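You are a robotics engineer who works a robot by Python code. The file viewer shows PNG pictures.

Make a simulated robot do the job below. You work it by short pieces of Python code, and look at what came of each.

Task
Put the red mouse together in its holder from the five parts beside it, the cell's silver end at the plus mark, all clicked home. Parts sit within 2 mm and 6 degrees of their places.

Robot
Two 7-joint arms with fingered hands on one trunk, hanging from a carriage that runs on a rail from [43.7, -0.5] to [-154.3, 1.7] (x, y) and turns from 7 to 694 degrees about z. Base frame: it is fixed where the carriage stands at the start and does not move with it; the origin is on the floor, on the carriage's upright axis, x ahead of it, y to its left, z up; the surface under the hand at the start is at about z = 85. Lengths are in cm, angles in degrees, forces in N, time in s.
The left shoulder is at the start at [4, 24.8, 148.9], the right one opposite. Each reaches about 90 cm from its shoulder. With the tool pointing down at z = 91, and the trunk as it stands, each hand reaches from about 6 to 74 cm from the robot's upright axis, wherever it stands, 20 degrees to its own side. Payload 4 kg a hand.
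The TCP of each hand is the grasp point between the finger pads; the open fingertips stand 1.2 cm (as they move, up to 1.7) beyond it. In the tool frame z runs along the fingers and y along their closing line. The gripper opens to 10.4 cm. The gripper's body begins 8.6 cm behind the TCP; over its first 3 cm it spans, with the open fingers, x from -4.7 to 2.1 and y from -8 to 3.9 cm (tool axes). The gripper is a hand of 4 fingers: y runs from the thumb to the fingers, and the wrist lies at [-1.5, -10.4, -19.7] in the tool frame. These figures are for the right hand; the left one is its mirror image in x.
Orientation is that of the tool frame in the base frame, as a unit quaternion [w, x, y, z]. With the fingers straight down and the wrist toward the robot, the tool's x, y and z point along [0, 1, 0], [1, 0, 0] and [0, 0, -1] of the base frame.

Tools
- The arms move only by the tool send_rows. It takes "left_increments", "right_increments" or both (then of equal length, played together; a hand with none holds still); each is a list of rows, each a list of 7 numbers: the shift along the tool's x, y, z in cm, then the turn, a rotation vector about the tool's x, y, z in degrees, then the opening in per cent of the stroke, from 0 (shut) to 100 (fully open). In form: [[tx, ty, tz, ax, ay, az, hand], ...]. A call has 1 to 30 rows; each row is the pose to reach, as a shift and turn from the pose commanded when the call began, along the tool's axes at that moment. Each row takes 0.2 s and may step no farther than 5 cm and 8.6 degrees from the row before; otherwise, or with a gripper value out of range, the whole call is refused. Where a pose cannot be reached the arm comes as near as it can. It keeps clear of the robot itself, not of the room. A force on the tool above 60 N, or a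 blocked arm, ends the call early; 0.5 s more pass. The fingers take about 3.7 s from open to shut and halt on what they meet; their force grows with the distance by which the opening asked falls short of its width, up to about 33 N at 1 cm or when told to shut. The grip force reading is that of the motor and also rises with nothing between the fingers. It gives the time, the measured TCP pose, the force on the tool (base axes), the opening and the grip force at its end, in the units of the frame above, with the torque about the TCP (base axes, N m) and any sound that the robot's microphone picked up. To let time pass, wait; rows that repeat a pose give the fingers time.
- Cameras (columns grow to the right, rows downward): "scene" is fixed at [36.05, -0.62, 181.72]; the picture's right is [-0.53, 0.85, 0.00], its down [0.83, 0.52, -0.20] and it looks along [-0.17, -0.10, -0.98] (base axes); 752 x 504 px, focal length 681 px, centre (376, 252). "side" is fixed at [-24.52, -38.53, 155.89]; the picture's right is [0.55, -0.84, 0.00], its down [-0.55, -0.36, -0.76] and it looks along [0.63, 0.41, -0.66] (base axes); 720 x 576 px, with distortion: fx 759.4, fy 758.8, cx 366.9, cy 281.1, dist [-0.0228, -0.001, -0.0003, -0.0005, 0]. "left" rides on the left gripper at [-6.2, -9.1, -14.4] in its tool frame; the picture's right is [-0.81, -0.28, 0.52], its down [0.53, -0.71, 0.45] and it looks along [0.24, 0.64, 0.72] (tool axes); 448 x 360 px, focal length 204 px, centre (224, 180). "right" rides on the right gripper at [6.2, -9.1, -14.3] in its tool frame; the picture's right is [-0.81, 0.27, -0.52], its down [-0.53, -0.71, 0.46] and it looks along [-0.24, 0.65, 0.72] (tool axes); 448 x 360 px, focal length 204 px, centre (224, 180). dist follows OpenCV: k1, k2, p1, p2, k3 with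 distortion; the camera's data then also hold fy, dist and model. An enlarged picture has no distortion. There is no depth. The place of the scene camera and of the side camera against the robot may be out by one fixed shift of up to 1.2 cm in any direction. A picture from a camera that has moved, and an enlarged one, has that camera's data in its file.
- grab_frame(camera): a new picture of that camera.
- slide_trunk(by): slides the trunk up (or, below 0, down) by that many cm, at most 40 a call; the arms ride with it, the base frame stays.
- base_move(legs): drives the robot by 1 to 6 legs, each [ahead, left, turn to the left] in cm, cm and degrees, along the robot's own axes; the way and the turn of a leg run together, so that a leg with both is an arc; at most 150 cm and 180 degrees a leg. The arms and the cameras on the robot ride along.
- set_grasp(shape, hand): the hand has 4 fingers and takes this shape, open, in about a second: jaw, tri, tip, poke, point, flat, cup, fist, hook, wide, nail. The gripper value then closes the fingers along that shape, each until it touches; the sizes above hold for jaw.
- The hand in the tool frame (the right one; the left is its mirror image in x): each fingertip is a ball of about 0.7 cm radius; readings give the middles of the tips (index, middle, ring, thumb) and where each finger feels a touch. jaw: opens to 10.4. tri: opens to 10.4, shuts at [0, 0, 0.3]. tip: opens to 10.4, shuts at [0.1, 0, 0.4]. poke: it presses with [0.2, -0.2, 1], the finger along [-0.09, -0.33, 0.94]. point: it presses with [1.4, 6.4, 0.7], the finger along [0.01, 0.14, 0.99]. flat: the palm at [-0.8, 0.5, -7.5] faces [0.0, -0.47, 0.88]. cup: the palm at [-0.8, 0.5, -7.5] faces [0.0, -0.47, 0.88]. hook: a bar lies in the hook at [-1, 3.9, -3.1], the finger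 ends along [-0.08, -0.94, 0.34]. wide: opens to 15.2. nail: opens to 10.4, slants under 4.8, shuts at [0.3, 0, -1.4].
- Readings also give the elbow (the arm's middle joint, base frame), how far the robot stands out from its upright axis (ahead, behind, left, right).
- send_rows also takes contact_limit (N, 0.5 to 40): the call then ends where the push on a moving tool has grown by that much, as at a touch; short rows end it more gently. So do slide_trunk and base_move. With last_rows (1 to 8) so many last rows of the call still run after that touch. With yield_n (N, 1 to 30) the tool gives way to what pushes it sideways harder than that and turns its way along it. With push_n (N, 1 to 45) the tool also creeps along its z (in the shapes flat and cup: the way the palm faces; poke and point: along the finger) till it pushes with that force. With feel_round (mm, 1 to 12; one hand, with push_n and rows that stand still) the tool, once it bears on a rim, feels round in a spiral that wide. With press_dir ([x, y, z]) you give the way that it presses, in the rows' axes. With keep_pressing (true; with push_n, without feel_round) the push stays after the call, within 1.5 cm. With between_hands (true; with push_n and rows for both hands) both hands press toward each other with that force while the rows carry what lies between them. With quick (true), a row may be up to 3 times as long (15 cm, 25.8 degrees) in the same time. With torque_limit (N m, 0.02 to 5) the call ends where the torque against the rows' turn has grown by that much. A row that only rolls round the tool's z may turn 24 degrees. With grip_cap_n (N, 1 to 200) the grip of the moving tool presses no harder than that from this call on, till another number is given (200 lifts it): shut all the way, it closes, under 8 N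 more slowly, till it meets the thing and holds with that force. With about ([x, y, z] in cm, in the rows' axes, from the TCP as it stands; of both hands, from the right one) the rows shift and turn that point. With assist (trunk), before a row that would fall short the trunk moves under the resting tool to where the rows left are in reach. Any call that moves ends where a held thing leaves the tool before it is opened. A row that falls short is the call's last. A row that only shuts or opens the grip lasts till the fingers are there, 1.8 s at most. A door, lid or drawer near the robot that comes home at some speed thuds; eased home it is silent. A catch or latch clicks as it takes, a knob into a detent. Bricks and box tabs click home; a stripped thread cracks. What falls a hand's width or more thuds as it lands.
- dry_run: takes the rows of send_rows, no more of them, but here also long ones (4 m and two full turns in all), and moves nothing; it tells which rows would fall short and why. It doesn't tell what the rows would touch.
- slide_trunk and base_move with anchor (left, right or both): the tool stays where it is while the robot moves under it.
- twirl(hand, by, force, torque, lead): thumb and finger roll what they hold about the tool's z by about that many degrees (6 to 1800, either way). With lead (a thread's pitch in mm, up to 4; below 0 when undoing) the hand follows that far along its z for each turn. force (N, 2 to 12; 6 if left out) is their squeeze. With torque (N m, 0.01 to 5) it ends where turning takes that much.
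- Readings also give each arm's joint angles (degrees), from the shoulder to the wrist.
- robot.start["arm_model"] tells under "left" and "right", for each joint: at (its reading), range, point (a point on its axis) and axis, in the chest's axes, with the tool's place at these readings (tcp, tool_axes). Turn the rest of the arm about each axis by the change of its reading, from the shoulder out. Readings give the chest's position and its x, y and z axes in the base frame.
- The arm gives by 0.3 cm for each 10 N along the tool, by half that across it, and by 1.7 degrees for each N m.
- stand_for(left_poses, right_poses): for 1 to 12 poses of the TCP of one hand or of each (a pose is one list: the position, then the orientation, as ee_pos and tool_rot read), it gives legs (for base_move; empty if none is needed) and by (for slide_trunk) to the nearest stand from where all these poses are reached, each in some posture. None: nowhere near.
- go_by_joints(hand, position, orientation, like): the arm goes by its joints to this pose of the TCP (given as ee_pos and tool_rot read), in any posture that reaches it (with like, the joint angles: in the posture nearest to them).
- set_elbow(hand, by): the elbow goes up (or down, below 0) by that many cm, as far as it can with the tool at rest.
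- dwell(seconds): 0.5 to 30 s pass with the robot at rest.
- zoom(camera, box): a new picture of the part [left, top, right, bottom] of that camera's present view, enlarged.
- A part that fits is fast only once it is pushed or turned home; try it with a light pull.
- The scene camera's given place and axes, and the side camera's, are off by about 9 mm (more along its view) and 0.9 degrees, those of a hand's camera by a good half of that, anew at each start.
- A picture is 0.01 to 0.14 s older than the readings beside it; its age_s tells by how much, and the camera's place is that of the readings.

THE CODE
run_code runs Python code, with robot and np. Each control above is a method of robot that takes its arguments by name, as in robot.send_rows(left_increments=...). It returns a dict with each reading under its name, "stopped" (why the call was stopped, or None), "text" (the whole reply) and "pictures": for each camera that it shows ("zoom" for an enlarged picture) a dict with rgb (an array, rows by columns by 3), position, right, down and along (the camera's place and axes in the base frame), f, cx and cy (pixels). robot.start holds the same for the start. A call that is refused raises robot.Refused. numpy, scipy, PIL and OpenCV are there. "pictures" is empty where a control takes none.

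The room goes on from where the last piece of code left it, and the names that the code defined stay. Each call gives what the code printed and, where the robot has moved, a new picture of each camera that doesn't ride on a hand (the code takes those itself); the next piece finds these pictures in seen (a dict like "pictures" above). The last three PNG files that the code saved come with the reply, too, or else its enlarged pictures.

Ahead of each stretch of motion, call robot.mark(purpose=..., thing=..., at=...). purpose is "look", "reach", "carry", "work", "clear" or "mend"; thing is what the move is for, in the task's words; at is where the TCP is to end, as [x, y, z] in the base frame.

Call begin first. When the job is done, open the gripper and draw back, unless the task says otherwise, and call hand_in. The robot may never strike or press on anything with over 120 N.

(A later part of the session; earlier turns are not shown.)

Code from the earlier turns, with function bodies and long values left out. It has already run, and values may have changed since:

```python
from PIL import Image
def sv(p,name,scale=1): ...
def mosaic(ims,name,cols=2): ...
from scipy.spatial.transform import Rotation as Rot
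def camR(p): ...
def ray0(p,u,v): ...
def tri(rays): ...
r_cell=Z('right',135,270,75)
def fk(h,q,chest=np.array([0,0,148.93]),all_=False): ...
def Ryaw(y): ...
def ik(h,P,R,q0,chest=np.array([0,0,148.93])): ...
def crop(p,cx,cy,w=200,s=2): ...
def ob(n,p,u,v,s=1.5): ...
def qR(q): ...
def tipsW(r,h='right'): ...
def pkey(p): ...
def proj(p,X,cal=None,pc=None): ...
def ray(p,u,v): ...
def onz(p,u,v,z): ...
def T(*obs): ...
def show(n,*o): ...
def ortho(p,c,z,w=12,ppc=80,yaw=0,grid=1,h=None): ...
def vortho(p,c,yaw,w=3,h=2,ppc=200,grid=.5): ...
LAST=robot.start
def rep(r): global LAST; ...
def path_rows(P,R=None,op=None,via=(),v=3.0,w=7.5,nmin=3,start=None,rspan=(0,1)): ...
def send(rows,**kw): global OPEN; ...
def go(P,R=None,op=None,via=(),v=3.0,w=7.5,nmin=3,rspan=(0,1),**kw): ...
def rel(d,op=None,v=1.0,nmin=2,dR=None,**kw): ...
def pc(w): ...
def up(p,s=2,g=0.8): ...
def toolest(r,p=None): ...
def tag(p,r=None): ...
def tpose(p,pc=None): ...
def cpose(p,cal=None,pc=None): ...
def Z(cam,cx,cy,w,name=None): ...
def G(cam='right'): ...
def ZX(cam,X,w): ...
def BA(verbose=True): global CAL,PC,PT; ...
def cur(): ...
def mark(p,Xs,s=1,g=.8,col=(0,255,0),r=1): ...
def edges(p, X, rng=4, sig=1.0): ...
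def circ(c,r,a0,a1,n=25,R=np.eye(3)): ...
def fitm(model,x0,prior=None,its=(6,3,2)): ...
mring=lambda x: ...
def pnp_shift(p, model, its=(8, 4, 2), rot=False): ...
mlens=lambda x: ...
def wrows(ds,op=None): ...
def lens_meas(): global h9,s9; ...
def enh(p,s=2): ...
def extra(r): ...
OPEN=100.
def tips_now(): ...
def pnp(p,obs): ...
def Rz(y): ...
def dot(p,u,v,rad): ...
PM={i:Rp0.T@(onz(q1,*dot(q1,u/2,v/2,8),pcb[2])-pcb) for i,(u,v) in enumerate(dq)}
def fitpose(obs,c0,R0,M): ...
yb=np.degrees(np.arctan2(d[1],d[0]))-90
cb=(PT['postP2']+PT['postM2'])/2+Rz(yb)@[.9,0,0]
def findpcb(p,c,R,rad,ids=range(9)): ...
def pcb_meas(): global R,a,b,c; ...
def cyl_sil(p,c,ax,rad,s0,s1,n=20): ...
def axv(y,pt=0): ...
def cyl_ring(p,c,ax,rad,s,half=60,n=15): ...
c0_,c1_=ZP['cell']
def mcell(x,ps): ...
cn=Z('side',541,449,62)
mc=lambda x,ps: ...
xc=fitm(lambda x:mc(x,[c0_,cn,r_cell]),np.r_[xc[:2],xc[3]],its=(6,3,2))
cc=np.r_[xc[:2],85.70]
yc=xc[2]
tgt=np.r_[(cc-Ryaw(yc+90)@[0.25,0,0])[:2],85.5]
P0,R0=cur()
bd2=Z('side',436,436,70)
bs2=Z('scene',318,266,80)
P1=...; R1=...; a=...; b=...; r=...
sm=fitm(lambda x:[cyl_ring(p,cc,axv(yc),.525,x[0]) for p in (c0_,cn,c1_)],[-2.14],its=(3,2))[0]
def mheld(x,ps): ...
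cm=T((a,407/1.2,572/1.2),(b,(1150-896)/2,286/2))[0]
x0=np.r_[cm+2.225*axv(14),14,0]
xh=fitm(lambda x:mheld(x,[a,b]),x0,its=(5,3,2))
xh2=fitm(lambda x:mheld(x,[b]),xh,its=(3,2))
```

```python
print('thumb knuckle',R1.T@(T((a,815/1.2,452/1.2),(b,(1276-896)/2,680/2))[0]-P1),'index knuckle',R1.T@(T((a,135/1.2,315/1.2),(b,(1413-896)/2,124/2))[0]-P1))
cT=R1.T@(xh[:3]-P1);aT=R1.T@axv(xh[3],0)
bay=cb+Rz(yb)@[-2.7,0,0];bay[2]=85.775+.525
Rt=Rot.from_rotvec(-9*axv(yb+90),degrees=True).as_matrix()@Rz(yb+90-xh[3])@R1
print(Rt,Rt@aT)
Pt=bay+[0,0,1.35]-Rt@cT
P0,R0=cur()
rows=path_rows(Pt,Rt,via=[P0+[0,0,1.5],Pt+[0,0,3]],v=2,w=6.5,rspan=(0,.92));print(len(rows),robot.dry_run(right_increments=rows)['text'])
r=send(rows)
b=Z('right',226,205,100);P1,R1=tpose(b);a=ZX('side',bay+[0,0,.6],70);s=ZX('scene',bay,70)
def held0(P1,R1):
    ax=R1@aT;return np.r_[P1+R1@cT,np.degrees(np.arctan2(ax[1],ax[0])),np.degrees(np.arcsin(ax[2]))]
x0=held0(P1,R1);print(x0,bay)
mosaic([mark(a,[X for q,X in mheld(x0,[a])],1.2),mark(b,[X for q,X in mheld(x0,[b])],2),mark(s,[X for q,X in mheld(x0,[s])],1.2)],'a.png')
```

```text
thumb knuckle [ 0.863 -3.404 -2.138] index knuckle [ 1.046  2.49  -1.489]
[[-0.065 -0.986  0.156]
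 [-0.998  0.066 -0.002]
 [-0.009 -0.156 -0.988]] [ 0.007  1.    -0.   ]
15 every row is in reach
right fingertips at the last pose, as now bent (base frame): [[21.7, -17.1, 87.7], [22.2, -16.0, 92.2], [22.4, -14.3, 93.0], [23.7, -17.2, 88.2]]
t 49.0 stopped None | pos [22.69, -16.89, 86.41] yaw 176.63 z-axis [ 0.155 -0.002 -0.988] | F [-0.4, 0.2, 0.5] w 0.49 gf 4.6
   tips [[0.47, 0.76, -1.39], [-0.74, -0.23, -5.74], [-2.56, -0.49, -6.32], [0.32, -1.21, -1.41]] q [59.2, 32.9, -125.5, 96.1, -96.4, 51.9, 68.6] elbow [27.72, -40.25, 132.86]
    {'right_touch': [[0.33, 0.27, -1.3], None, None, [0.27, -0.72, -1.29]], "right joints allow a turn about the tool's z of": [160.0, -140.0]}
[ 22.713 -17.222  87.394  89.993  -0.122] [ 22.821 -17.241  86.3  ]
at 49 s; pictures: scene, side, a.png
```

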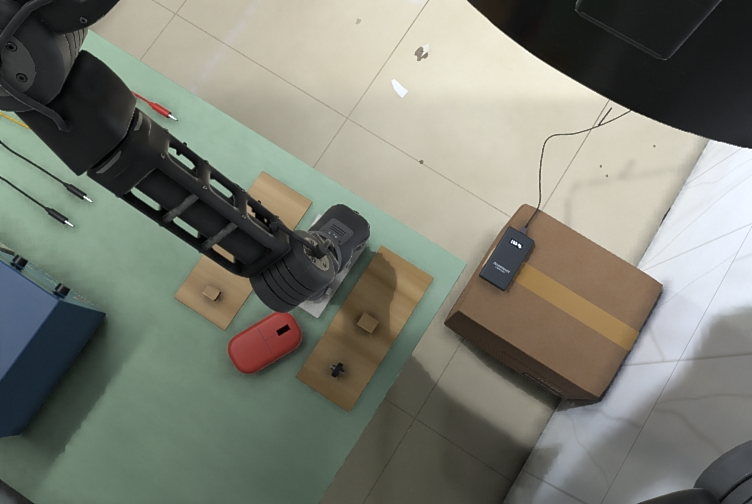

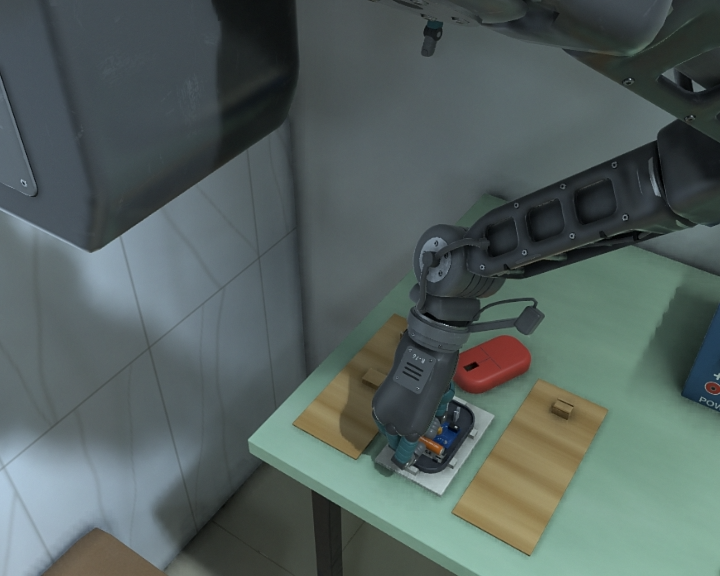

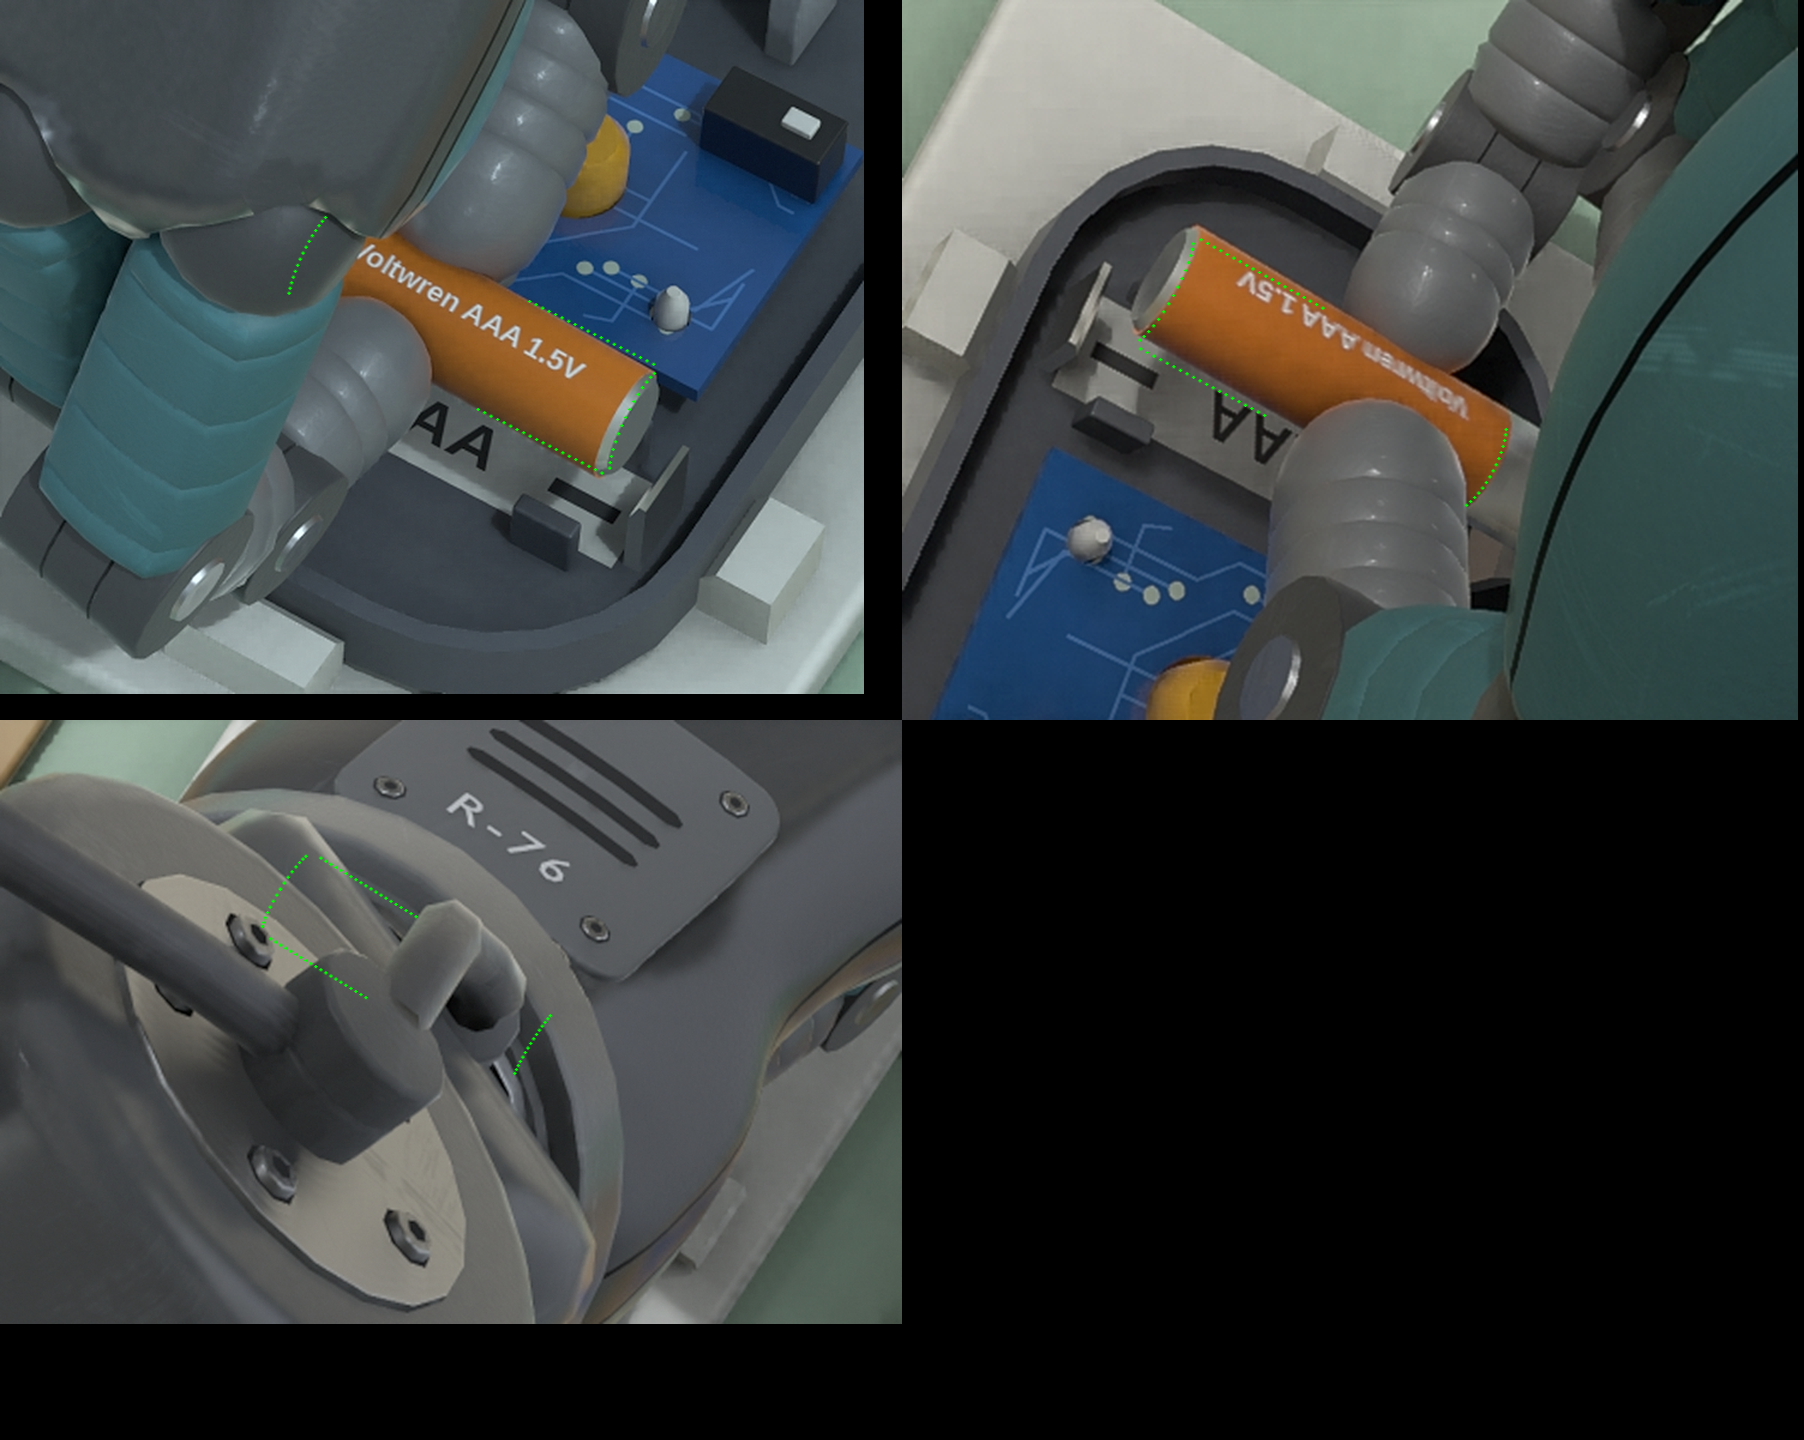

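```python
cp,Rp=np.array([25.525,-17.271,86.378]),Rz(-0.25)
minus=onz(bd2,*dot({'rgb':255-np.asarray(bd2['rgb'])},383,511,34),85.775);print(minus-bay)
minus=bay+Rz(yb)@[0,-1.655,0];minus[2]=85.775
def mheld(x,ps):
    ax=axv(x[3],x[4]);out=[]
    for p in ps:
        out+=cyl_sil(p,x[:3],ax,.525,-2.05,-.75)+[cyl_ring(p,x[:3],ax,.525,sm,60)]
        if p['cam']=='right': out.append(cyl_ring(p,x[:3],ax,.525,1.11,45))
    return out
def cell_meas(x0=None,new=True):
    global a,b,P1,R1,xh,cT,aT
    if new: b=Z('right',226,205,100);a=ZX('side',bay+[0,0,.6],70)
    pnp(b,[(b,cp+Rp@PM[i],u,v) for _,i,u,v in findpcb(b,cp,Rp,7,[4,5])])
    k1=cp+Rp@PM['pcb_k1']
    pnp_shift(b,[(b,k1+np.linspace(.1,1.5,12)[:,None]*Rp[:,1])]+[(b,circ(cp+Rp@PM[i],.075,0,330,12)) for i in (4,5)],its=(3,2))
    P1,R1=tpose(b)
    xh=fitm(lambda x:mheld(x,[a,b]),held0(P1,R1) if x0 is None else x0,its=(7,4,2));cT=R1.T@(xh[:3]-P1);aT=R1.T@axv(xh[3],xh[4])
    print('err',xh[:3]-bay,'yaw err',xh[3]-90-yb,'pitch',xh[4],'in hand',cT)
    mosaic([mark(a,[X for q,X in mheld(xh,[a])]+[minus,k1],1.2),mark(b,[X for q,X in mheld(xh,[b])]+[minus,k1],2)],'a.png')
cell_meas(x0+[-.03,.02,0,-2,0],False)
```

```text
[-0.216 -1.662 -0.525]
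pnp [ 0.001  0.06   0.021 -0.001 -0.001  0.004] 0.09
pose corr [-0.004  0.068  0.007  0.001 -0.001  0.004] rms 0.26
fit [ 22.702 -17.15   87.47   87.691   0.696] rms 0.31 n 124 sd [0.002 0.001 0.002 0.077 0.089]
err [-0.119  0.091  1.17 ] yaw err -1.9350264558992194 pitch 0.696318813705161 in hand [ 0.42  -0.216 -1.142]
at 49 s; pictures: a.png
```

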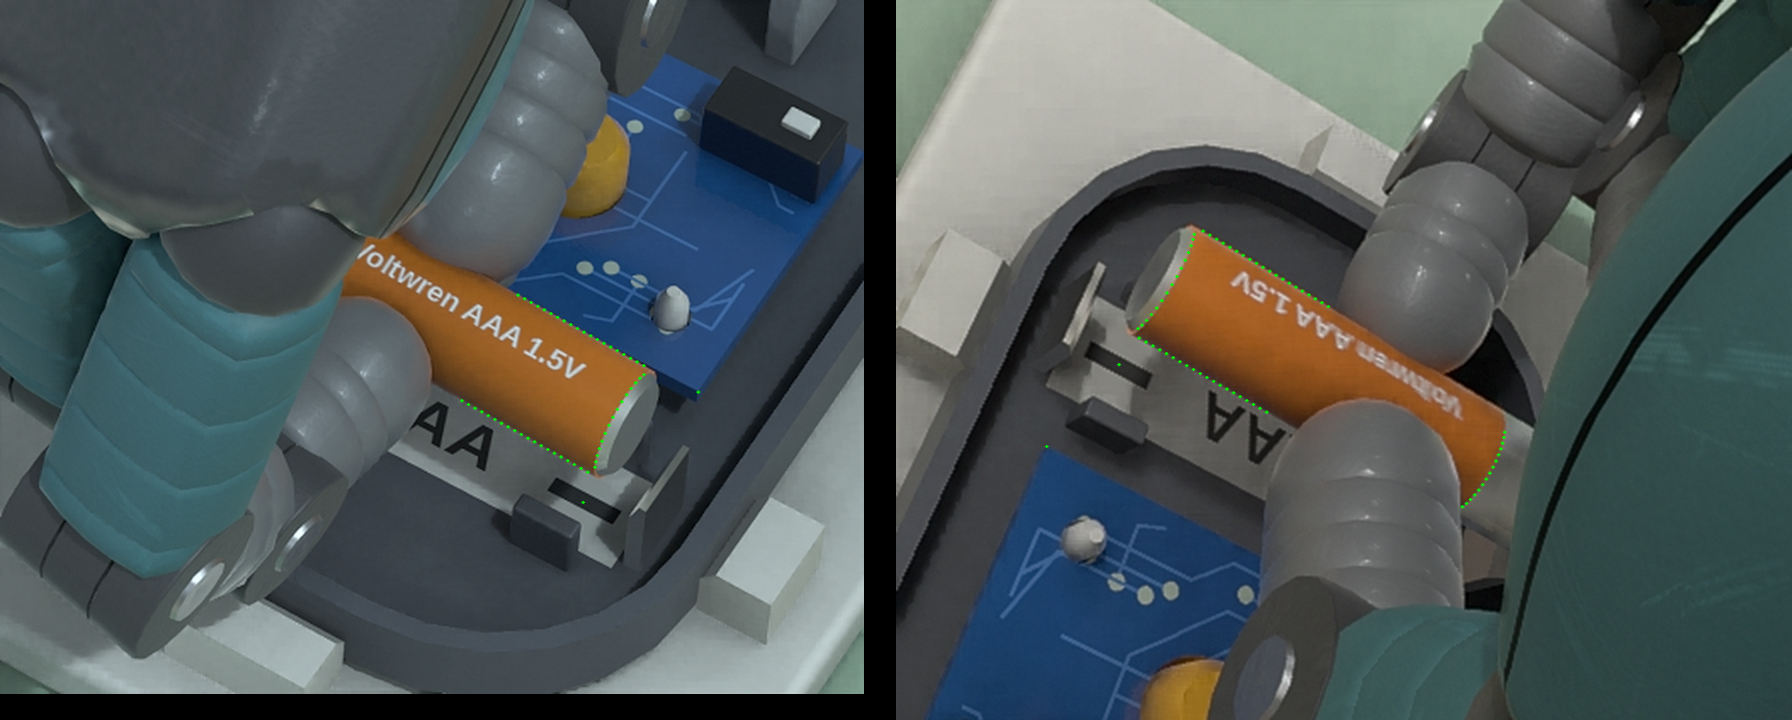

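```python
ki=show('index knuckle',(a,294/1.2,545/1.2),(b,(1431-896)/2,124/2));kt=show('thumb knuckle',(a,650/1.2,10/1.2),(b,(1276-896)/2,680/2))
print(ki-xh[:3],kt-xh[:3],P1+LAST['right_fingertips']@R1.T-xh[:3])
a2=ZX('side',ki,60);Image.fromarray(vortho(a2,ki,0,5,4,200,.5)).save('a.png')
```

```text
index knuckle [ 19.888 -17.479  87.493] [0.021 0.021]
thumb knuckle [ 25.66  -17.768  88.972] [0. 0.]
[-2.814 -0.329  0.023] [ 2.957 -0.618  1.502] [[-1.004  0.008  0.094]
 [-0.626  1.17   4.552]
 [-0.353  2.973  5.177]
 [ 0.945  0.042  0.418]]
at 49 s; pictures: a.png
```

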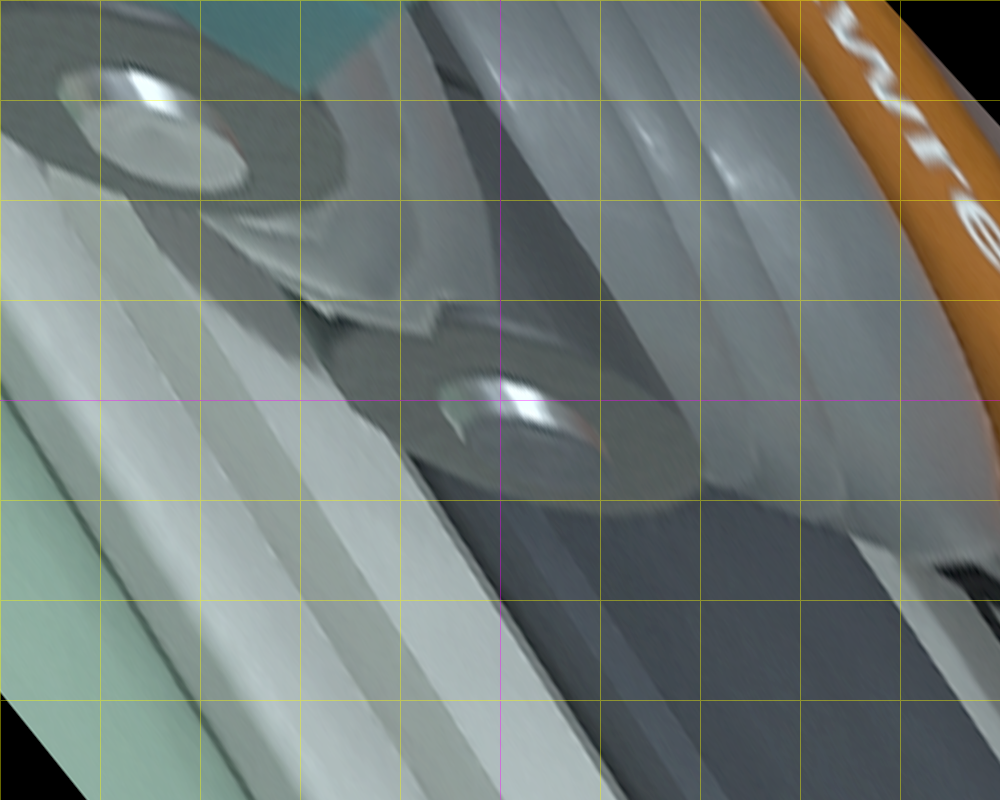

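```python
def corr_rows(c,dxy,dR,zs,fr,op=None):
    P0,R0=P1,R1;rows=[]
    for z,t in zip(zs,fr):
        Rw=Rot.from_rotvec(np.array(dR)*t,degrees=True).as_matrix()
        P=c+Rw@(P0-c)+np.r_[np.array(dxy)*t,-z]
        rows.append([float(v) for v in (*(R0.T@(P-P0)),*(R0.T@np.array(dR)*t),OPEN if op is None else op)])
    return rows
r=send(corr_rows(xh[:3],[.10,-.08],[-.5,0,1.9],[.03,.12,.25,.4,.52],[.5,1,1,1,1]),contact_limit=2);extra(r)
cell_meas()
```

```text
t 50.2 stopped None | pos [22.76, -16.78, 86.1] yaw 178.37 z-axis [ 0.159 -0.004 -0.987] | F [0.1, -0.2, -0.4] w 0.49 gf 4.9
   tips [[0.47, 0.76, -1.39], [-0.74, -0.23, -5.74], [-2.56, -0.49, -6.32], [0.32, -1.21, -1.41]] q [59.1, 32.1, -125.9, 95.4, -96.9, 52.4, 67.8] elbow [27.88, -39.88, 132.51]
    {'right_touch': [[0.35, 0.24, -1.31], None, None, [0.34, -0.67, -1.27]], "right joints allow a turn about the tool's z of": [170.0, -140.0]}
['time: 50.2']
pnp [ 0.018  0.045  0.009 -0.001 -0.     0.003] 0.04
pose corr [ 0.016  0.05  -0.006  0.002 -0.001  0.007] rms 0.24
fit [ 22.809 -17.235  87.153  89.683   0.669] rms 0.48 n 123 sd [0.003 0.002 0.004 0.136 0.145]
err [-0.013  0.006  0.853] yaw err 0.05642521836443848 pitch 0.668783989658169 in hand [ 0.411 -0.193 -1.124]
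at 50 s; pictures: scene, side, a.png
```

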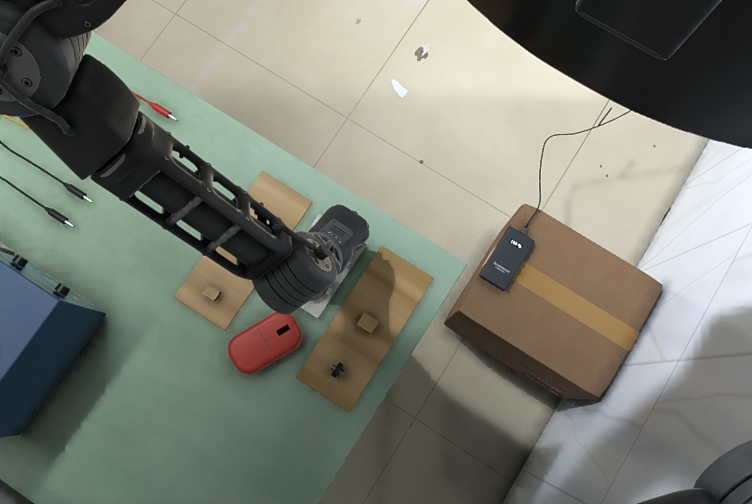

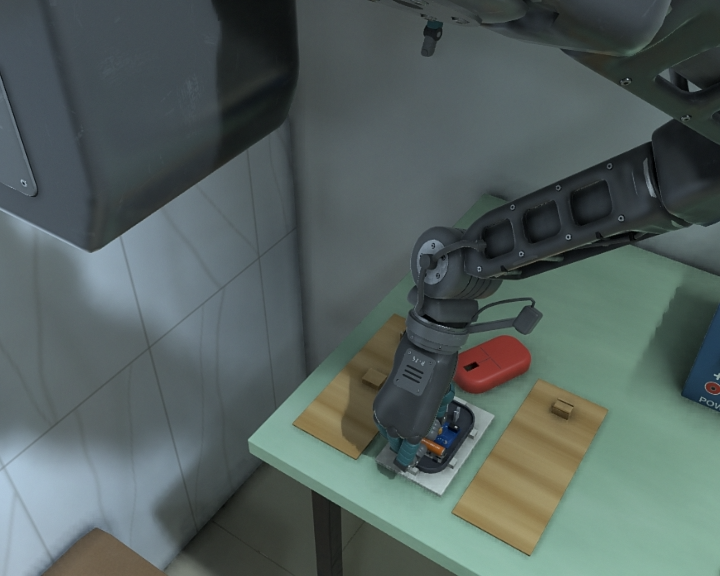

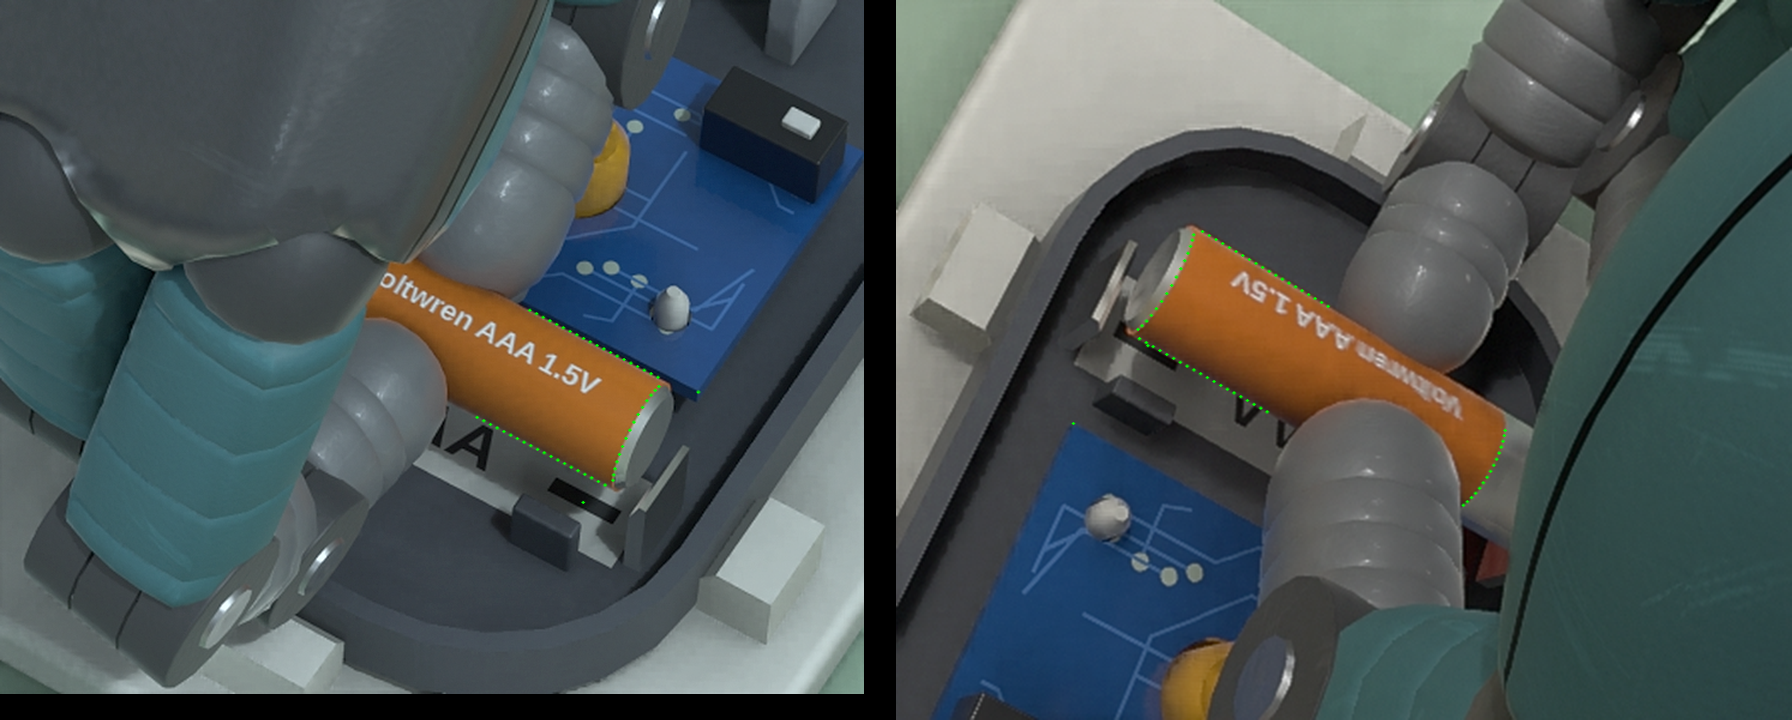

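```python
r=send(wrows([[0,0,-.12],[0,0,-.24],[0,0,-.34]]),contact_limit=1.8);extra(r)
cell_meas()
```

```text
t 51.3 stopped stopped in row 3 (right hand): the force on the tool changed by as much as was asked; the commanded pose now lies on the row's line, as far along as the tool got | pos [22.69, -16.84, 85.9] yaw 178.37 z-axis [ 0.159 -0.004 -0.987] | F [-0.3, 0.4, -0.2] w 0.54 gf 5.1
   tips [[0.47, 0.76, -1.39], [-0.74, -0.23, -5.74], [-2.56, -0.49, -6.32], [0.31, -1.35, -1.51]] q [58.8, 31.9, -125.8, 95.0, -96.9, 52.3, 67.7] elbow [27.84, -39.68, 132.77]
    {'right_touch': [[0.34, 0.38, -1.15], None, None, [0.29, -0.7, -1.35]], "right joints allow a turn about the tool's z of": [170.0, -140.0], 'stopped in row 3 (right hand)': "the force on the tool changed by as much as was asked; the commanded pose now lies on the row's line, as far along as the tool got"}
['time: 51.3', "stopped in row 3 (right hand): the force on the tool changed by as much as was asked; the commanded pose now lies on the row's line, as far along as the tool got"]
pnp [ 0.032  0.036  0.003 -0.001  0.     0.003] 0.03
pose corr [ 0.032  0.038 -0.002  0.     0.     0.004] rms 0.21
fit [ 22.797 -17.232  86.952  88.995   0.818] rms 0.69 n 123 sd [0.006 0.003 0.007 0.211 0.239]
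err [-0.025  0.009  0.652] yaw err -0.6312451347725982 pitch 0.818492253043536 in hand [ 0.43  -0.224 -1.165]
at 51 s; pictures: scene, side, a.png
```

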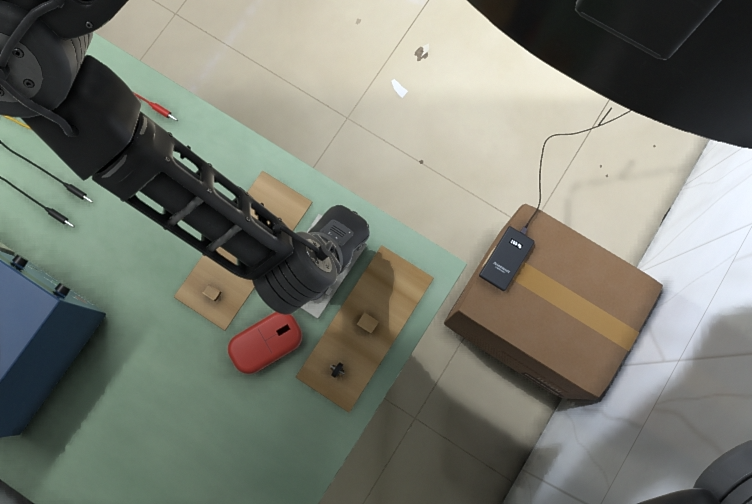

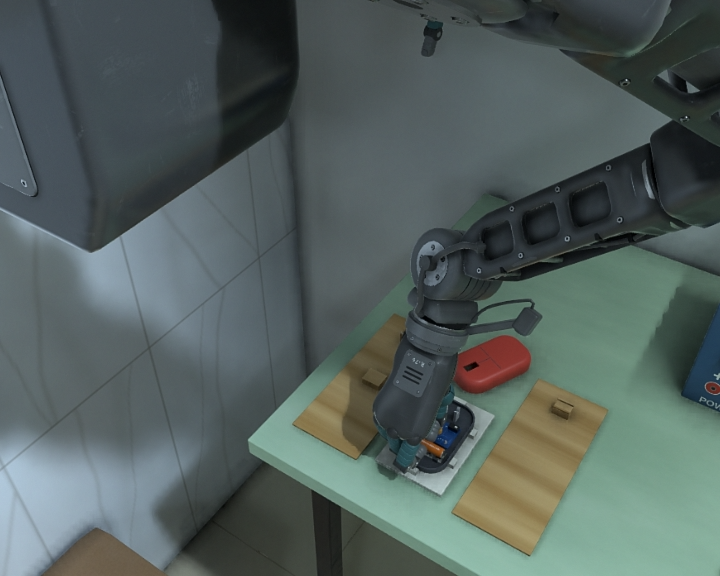

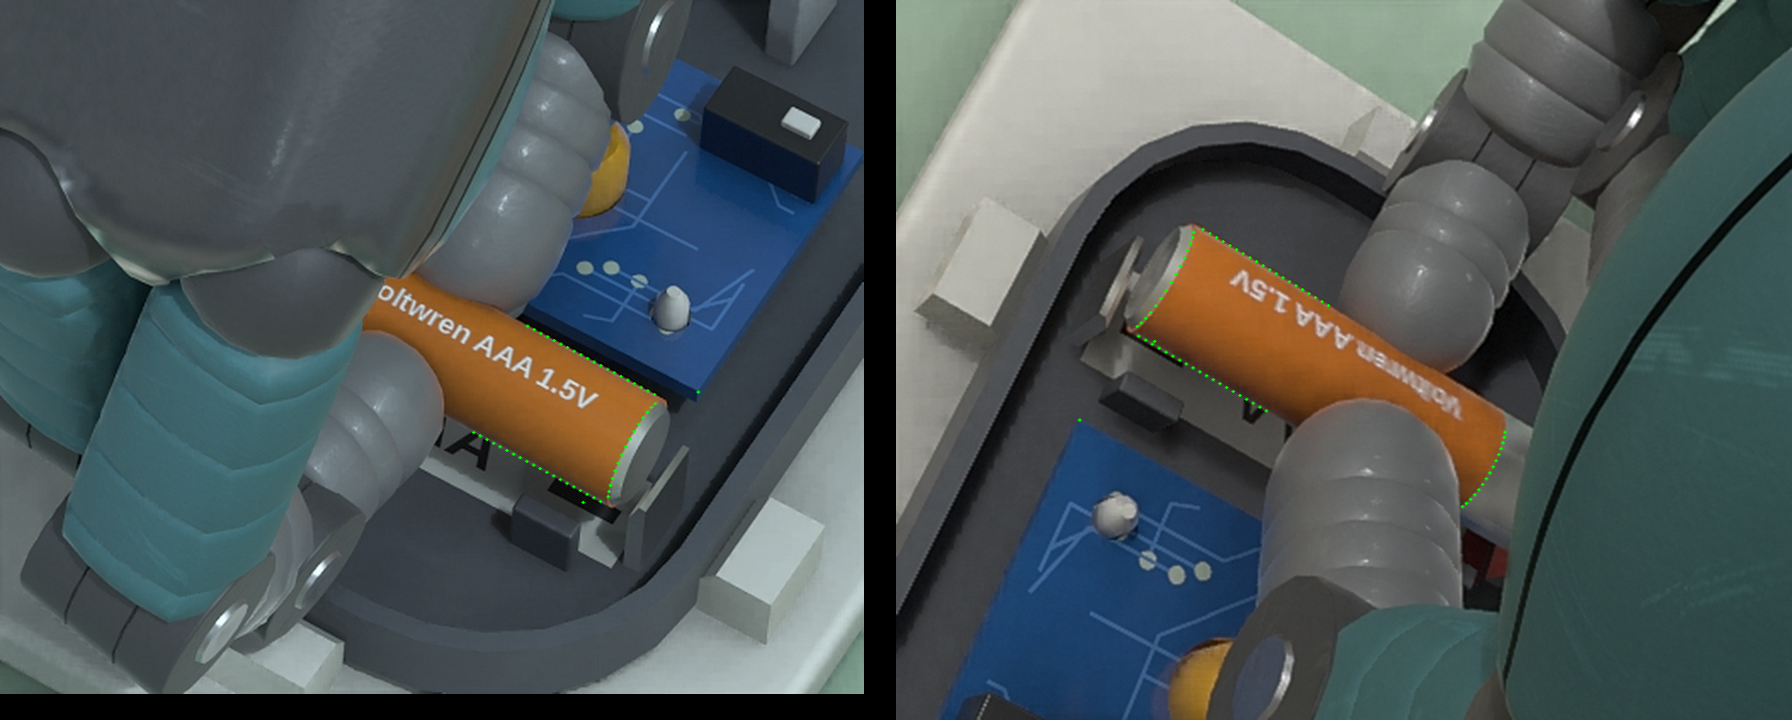

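```python
r=send(wrows([[0,0,0],[0,0,0]],[pc(1.45),pc(1.45)]));extra(r)
cell_meas(np.r_[bay+[0,0,.03],90+yb,0])
```

```text
t 52.5 stopped None | pos [22.7, -16.85, 85.91] yaw 178.37 z-axis [ 0.159 -0.004 -0.987] | F [0.3, 0.1, 0.3] w 1.52 gf 0.0
   tips [[0.33, 1.51, -1.36], [-0.83, -0.37, -5.35], [-2.51, -0.59, -6.07], [0.24, -1.48, -1.53]] q [58.8, 31.9, -125.8, 95.0, -96.9, 52.3, 67.7] elbow [27.7, -39.96, 132.49]
    {'left_mean force': [-0.06, 0.02, 0.01], 'right_mean force': [0.02, 0.16, 0.31], 'right_touch': [[0.32, 2.21, -0.91], None, None, None], "right joints allow a turn about the tool's z of": [170.0, -140.0]}
['time: 52.5']
pnp [ 0.072  0.026 -0.014  0.     0.002  0.004] 0.11
pose corr [ 0.078  0.022 -0.002  0.     0.001  0.003] rms 0.29
fit [ 22.839 -17.23   86.275  89.867  -1.388] rms 0.9 n 77 sd [0.014 0.008 0.014 0.5   0.512]
err [ 0.018  0.011 -0.025] yaw err 0.24083774960260484 pitch -1.3877308388822005 in hand [ 0.407 -0.105 -0.49 ]
at 53 s; pictures: scene, side, a.png
```

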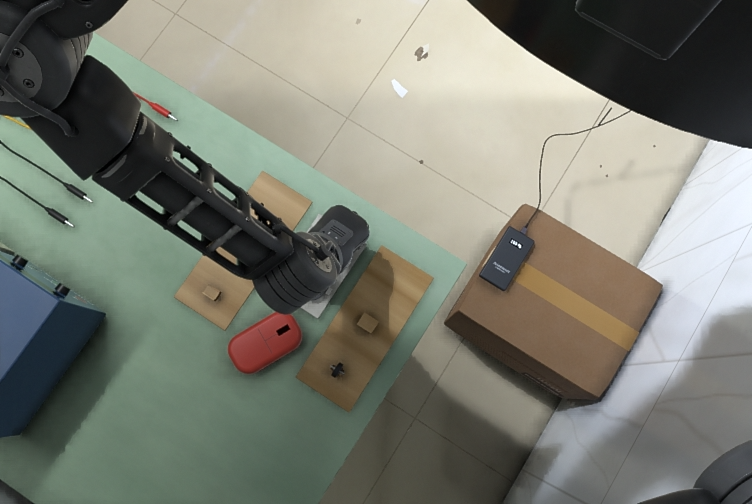

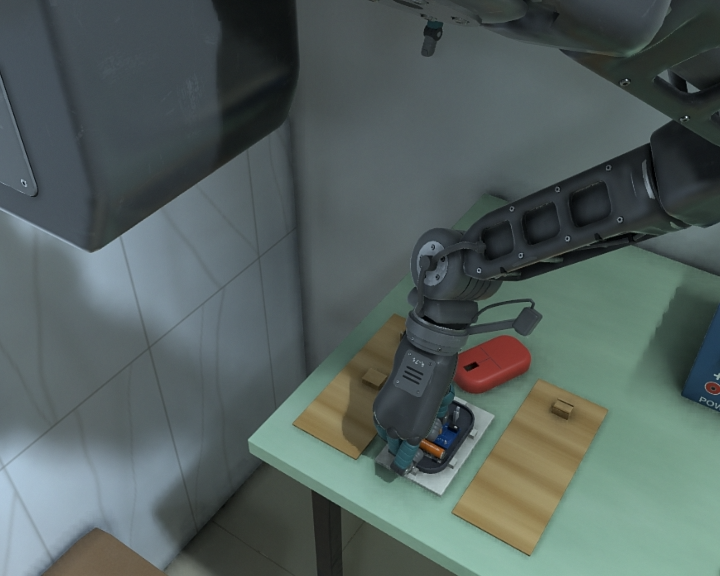

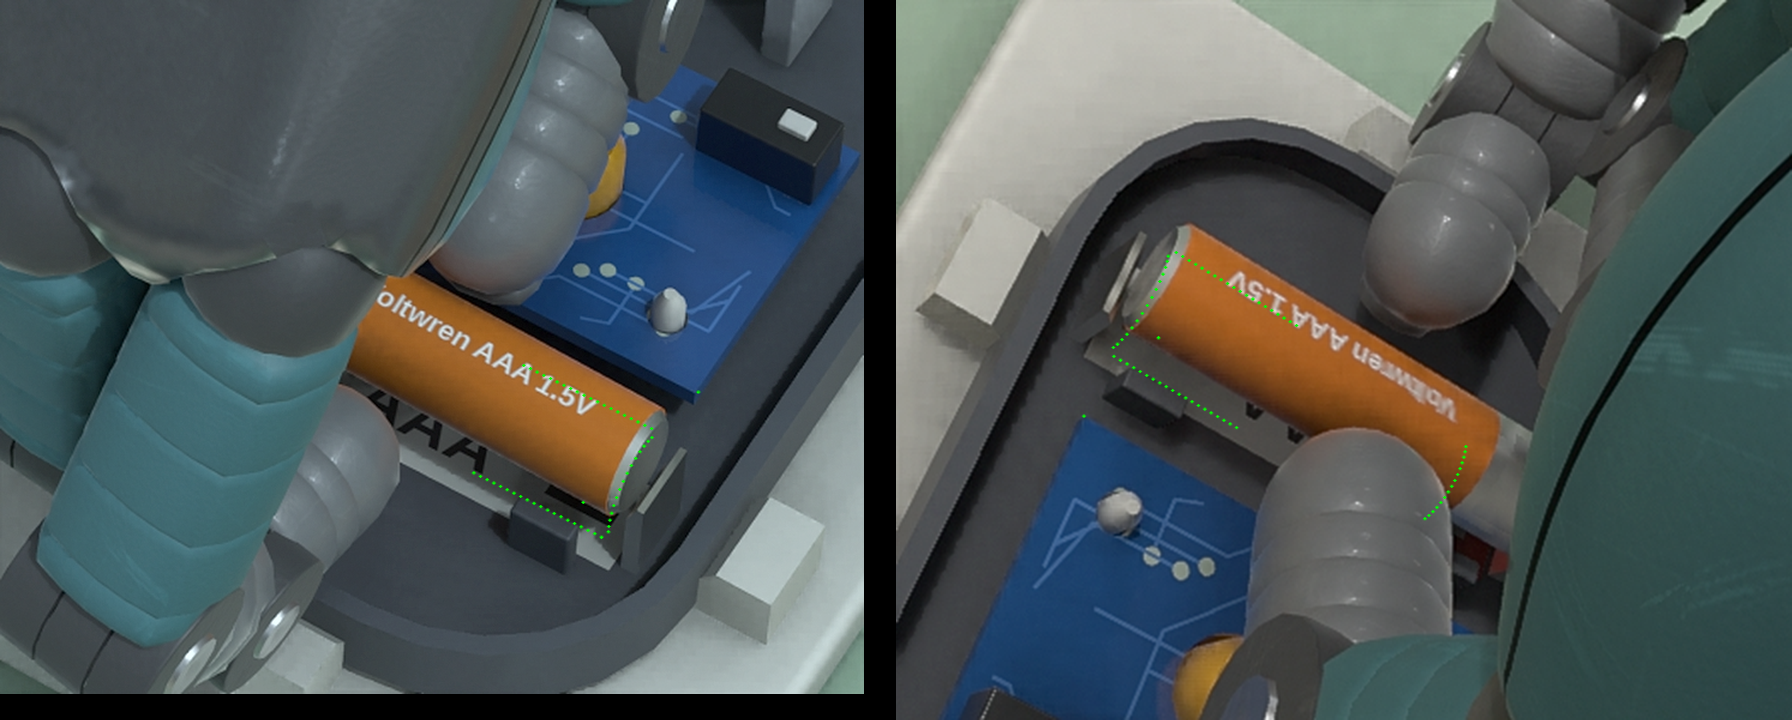

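```python
cp=cp+[-.03,.02,0]
cell_meas(np.r_[bay+[-.04,0,.57],90+yb,0],False)
c_cell=xh[:3].copy();y_cell=xh[3]
Rt=Ryaw(180+yb)
Pt=np.r_[(c_cell-Rt@[.35,-.08,0])[:2],c_cell[2]+.525+.25-.5]
print(Pt,Pt-P1)
robot.mark(purpose='work',thing='cell, press home between the contacts',at=[float(Pt[0]),float(Pt[1]),86.25])
rv=Rot.from_matrix(R1.T@Rt).as_rotvec(degrees=True)
def prow(P,f,op): return [float(v) for v in (*(R1.T@(np.array(P)-P1)),*(rv*f),op)]
rows=[prow(P1+[0,0,.35],0,OPEN),prow(P1+[0,0,.9],0,OPEN),prow((P1+Pt)/2+[0,0,.7],.5,OPEN),prow(Pt+[0,0,.1],1,pc(1.0)),prow(Pt+[0,0,.1],1,0)]
r=send(rows);extra(r)
cell_meas(xh)
```

```text
pnp [ 0.048  0.041 -0.001 -0.001  0.001  0.004] 0.07
pose corr [ 0.049  0.041 -0.     0.     0.001  0.003] rms 0.25
fit [ 22.788 -17.234  86.855  88.547   0.754] rms 0.66 n 125 sd [0.005 0.003 0.005 0.2   0.193]
err [-0.033  0.006  0.555] yaw err -1.0791284278292608 pitch 0.7535869800152365 in hand [ 0.431 -0.177 -1.063]
[ 22.711 -16.884  87.13 ] [-0.085 -0.081  1.353]
t 54.8 stopped None | pos [22.8, -17.0, 87.33] yaw 179.51 z-axis [-0.003  0.    -1.   ] | F [0.1, 0.6, -0.4] w 0.01 gf 2.4
   tips [[0.38, 0.53, -1.22], [-0.93, -0.46, -4.72], [-2.47, -0.67, -5.54], [0.3, -0.78, -1.51]] q [58.6, 31.1, -122.6, 90.3, -84.5, 60.2, 56.8] elbow [28.16, -39.35, 132.48]
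    {"right joints allow a turn about the tool's z of": [80.0, -140.0]}
['time: 54.8']
pnp [ 0.018  0.052  0.009  0.001 -0.001  0.004] 0.04
pose corr [ 0.012  0.059 -0.008  0.002 -0.002  0.005] rms 0.26
fit [ 22.776 -17.224  86.873  89.036   1.542] rms 0.57 n 120 sd [0.004 0.002 0.005 0.155 0.205]
err [-0.045  0.017  0.573] yaw err -0.590329982486125 pitch 1.5420410535999864 in hand [0.35  0.04  0.305]
at 55 s; pictures: scene, side, a.png
```

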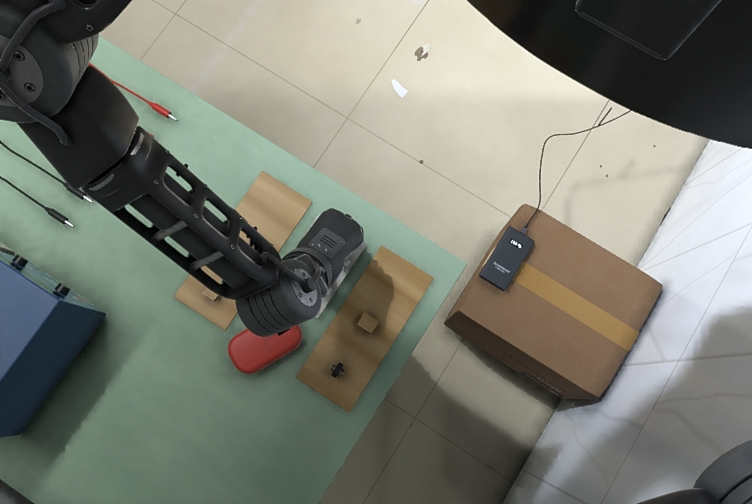

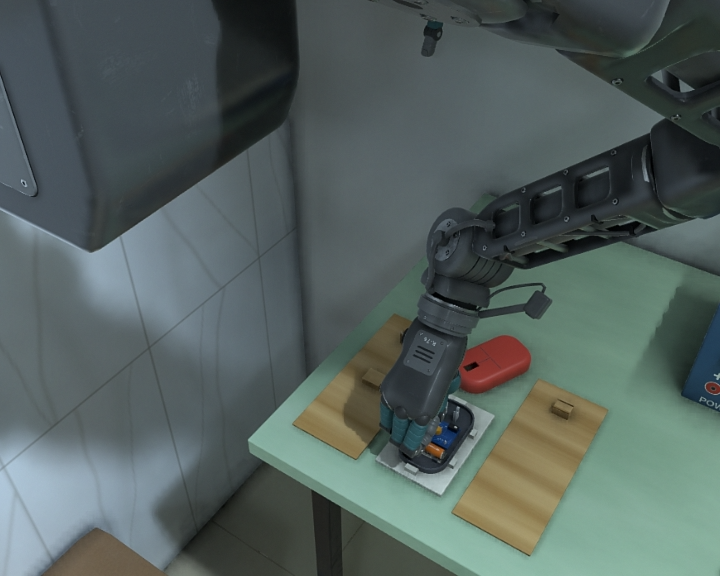

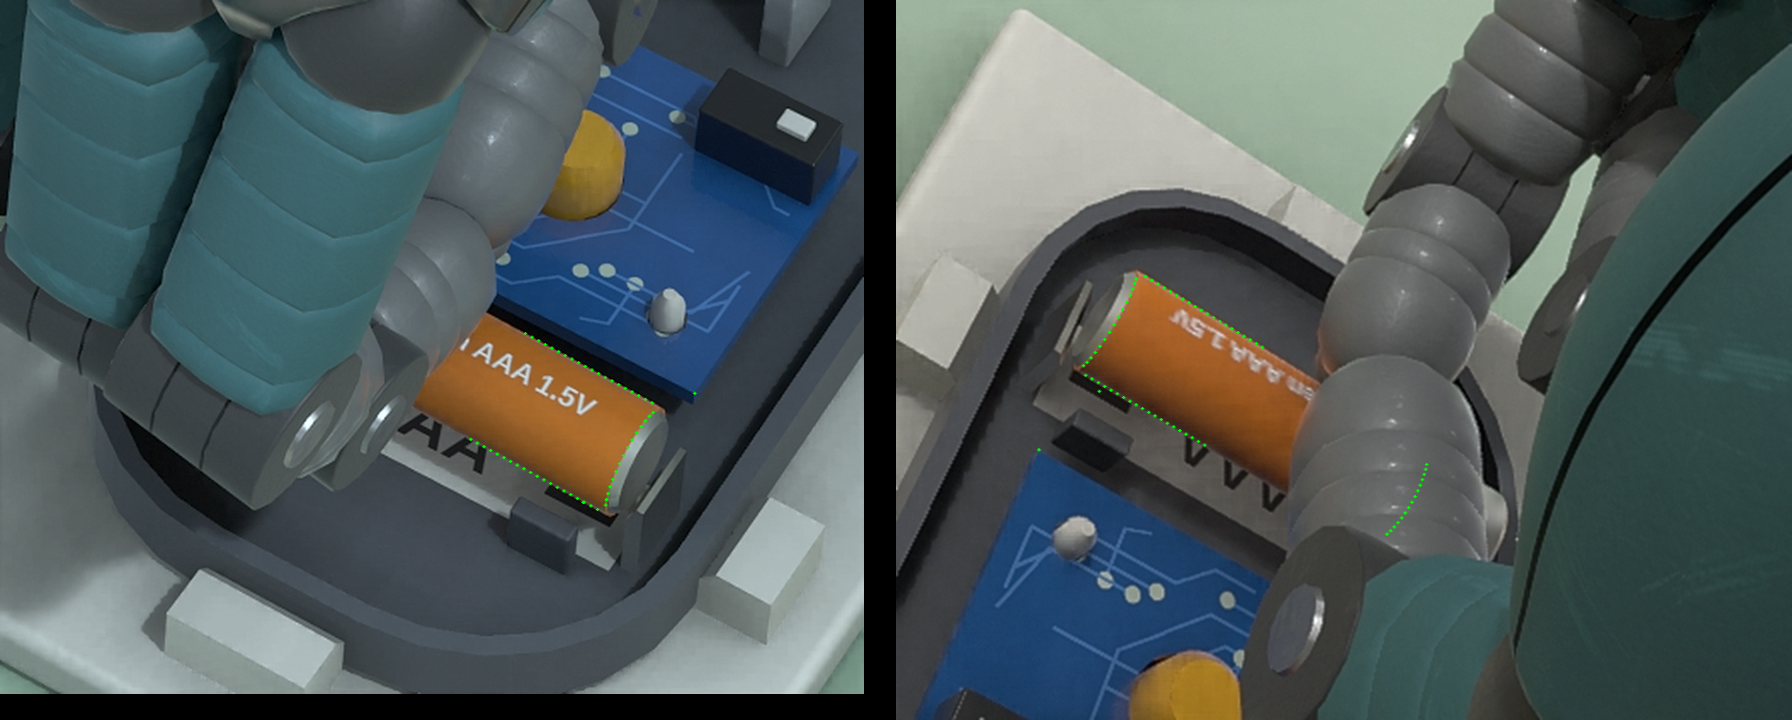

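```python
r=send([[0,.12,z,0,0,0,0] for z in (.15,.32,.5,.68,.86,1.04,1.2)],contact_limit=14,grip_cap_n=12);extra(r)
cell_meas(np.r_[bay+[-.03,0,.0],90+yb,0])
```

```text
t 56.7 stopped None | pos [22.65, -17.02, 86.17] yaw 179.35 z-axis [-0.003  0.    -1.   ] | F [0.4, 1.0, 4.1] w 0.01 gf 11.8
   tips [[0.4, 0.36, -1.54], [-0.78, -0.26, -5.69], [-2.52, -0.46, -6.5], [0.2, -0.68, -1.57]] q [57.3, 30.3, -122.6, 88.4, -84.5, 59.7, 55.9] elbow [27.57, -39.09, 131.57]
    {"right joints allow a turn about the tool's z of": [80.0, -140.0], 'heard': 'snap'}
['time: 56.7', 'heard: snap']
pnp [ 0.006  0.059  0.018 -0.001 -0.001  0.004] 0.05
pose corr [-0.002  0.067 -0.001  0.002 -0.002  0.006] rms 0.26
fit [ 22.873 -17.296  86.458  86.931   2.127] rms 0.98 n 83 sd [0.011 0.005 0.016 0.402 0.63 ]
err [ 0.052 -0.055  0.158] yaw err -2.6952054066396585 pitch 2.126780849486026 in hand [ 0.406 -0.254 -0.348]
at 57 s; pictures: scene, side, a.png
```

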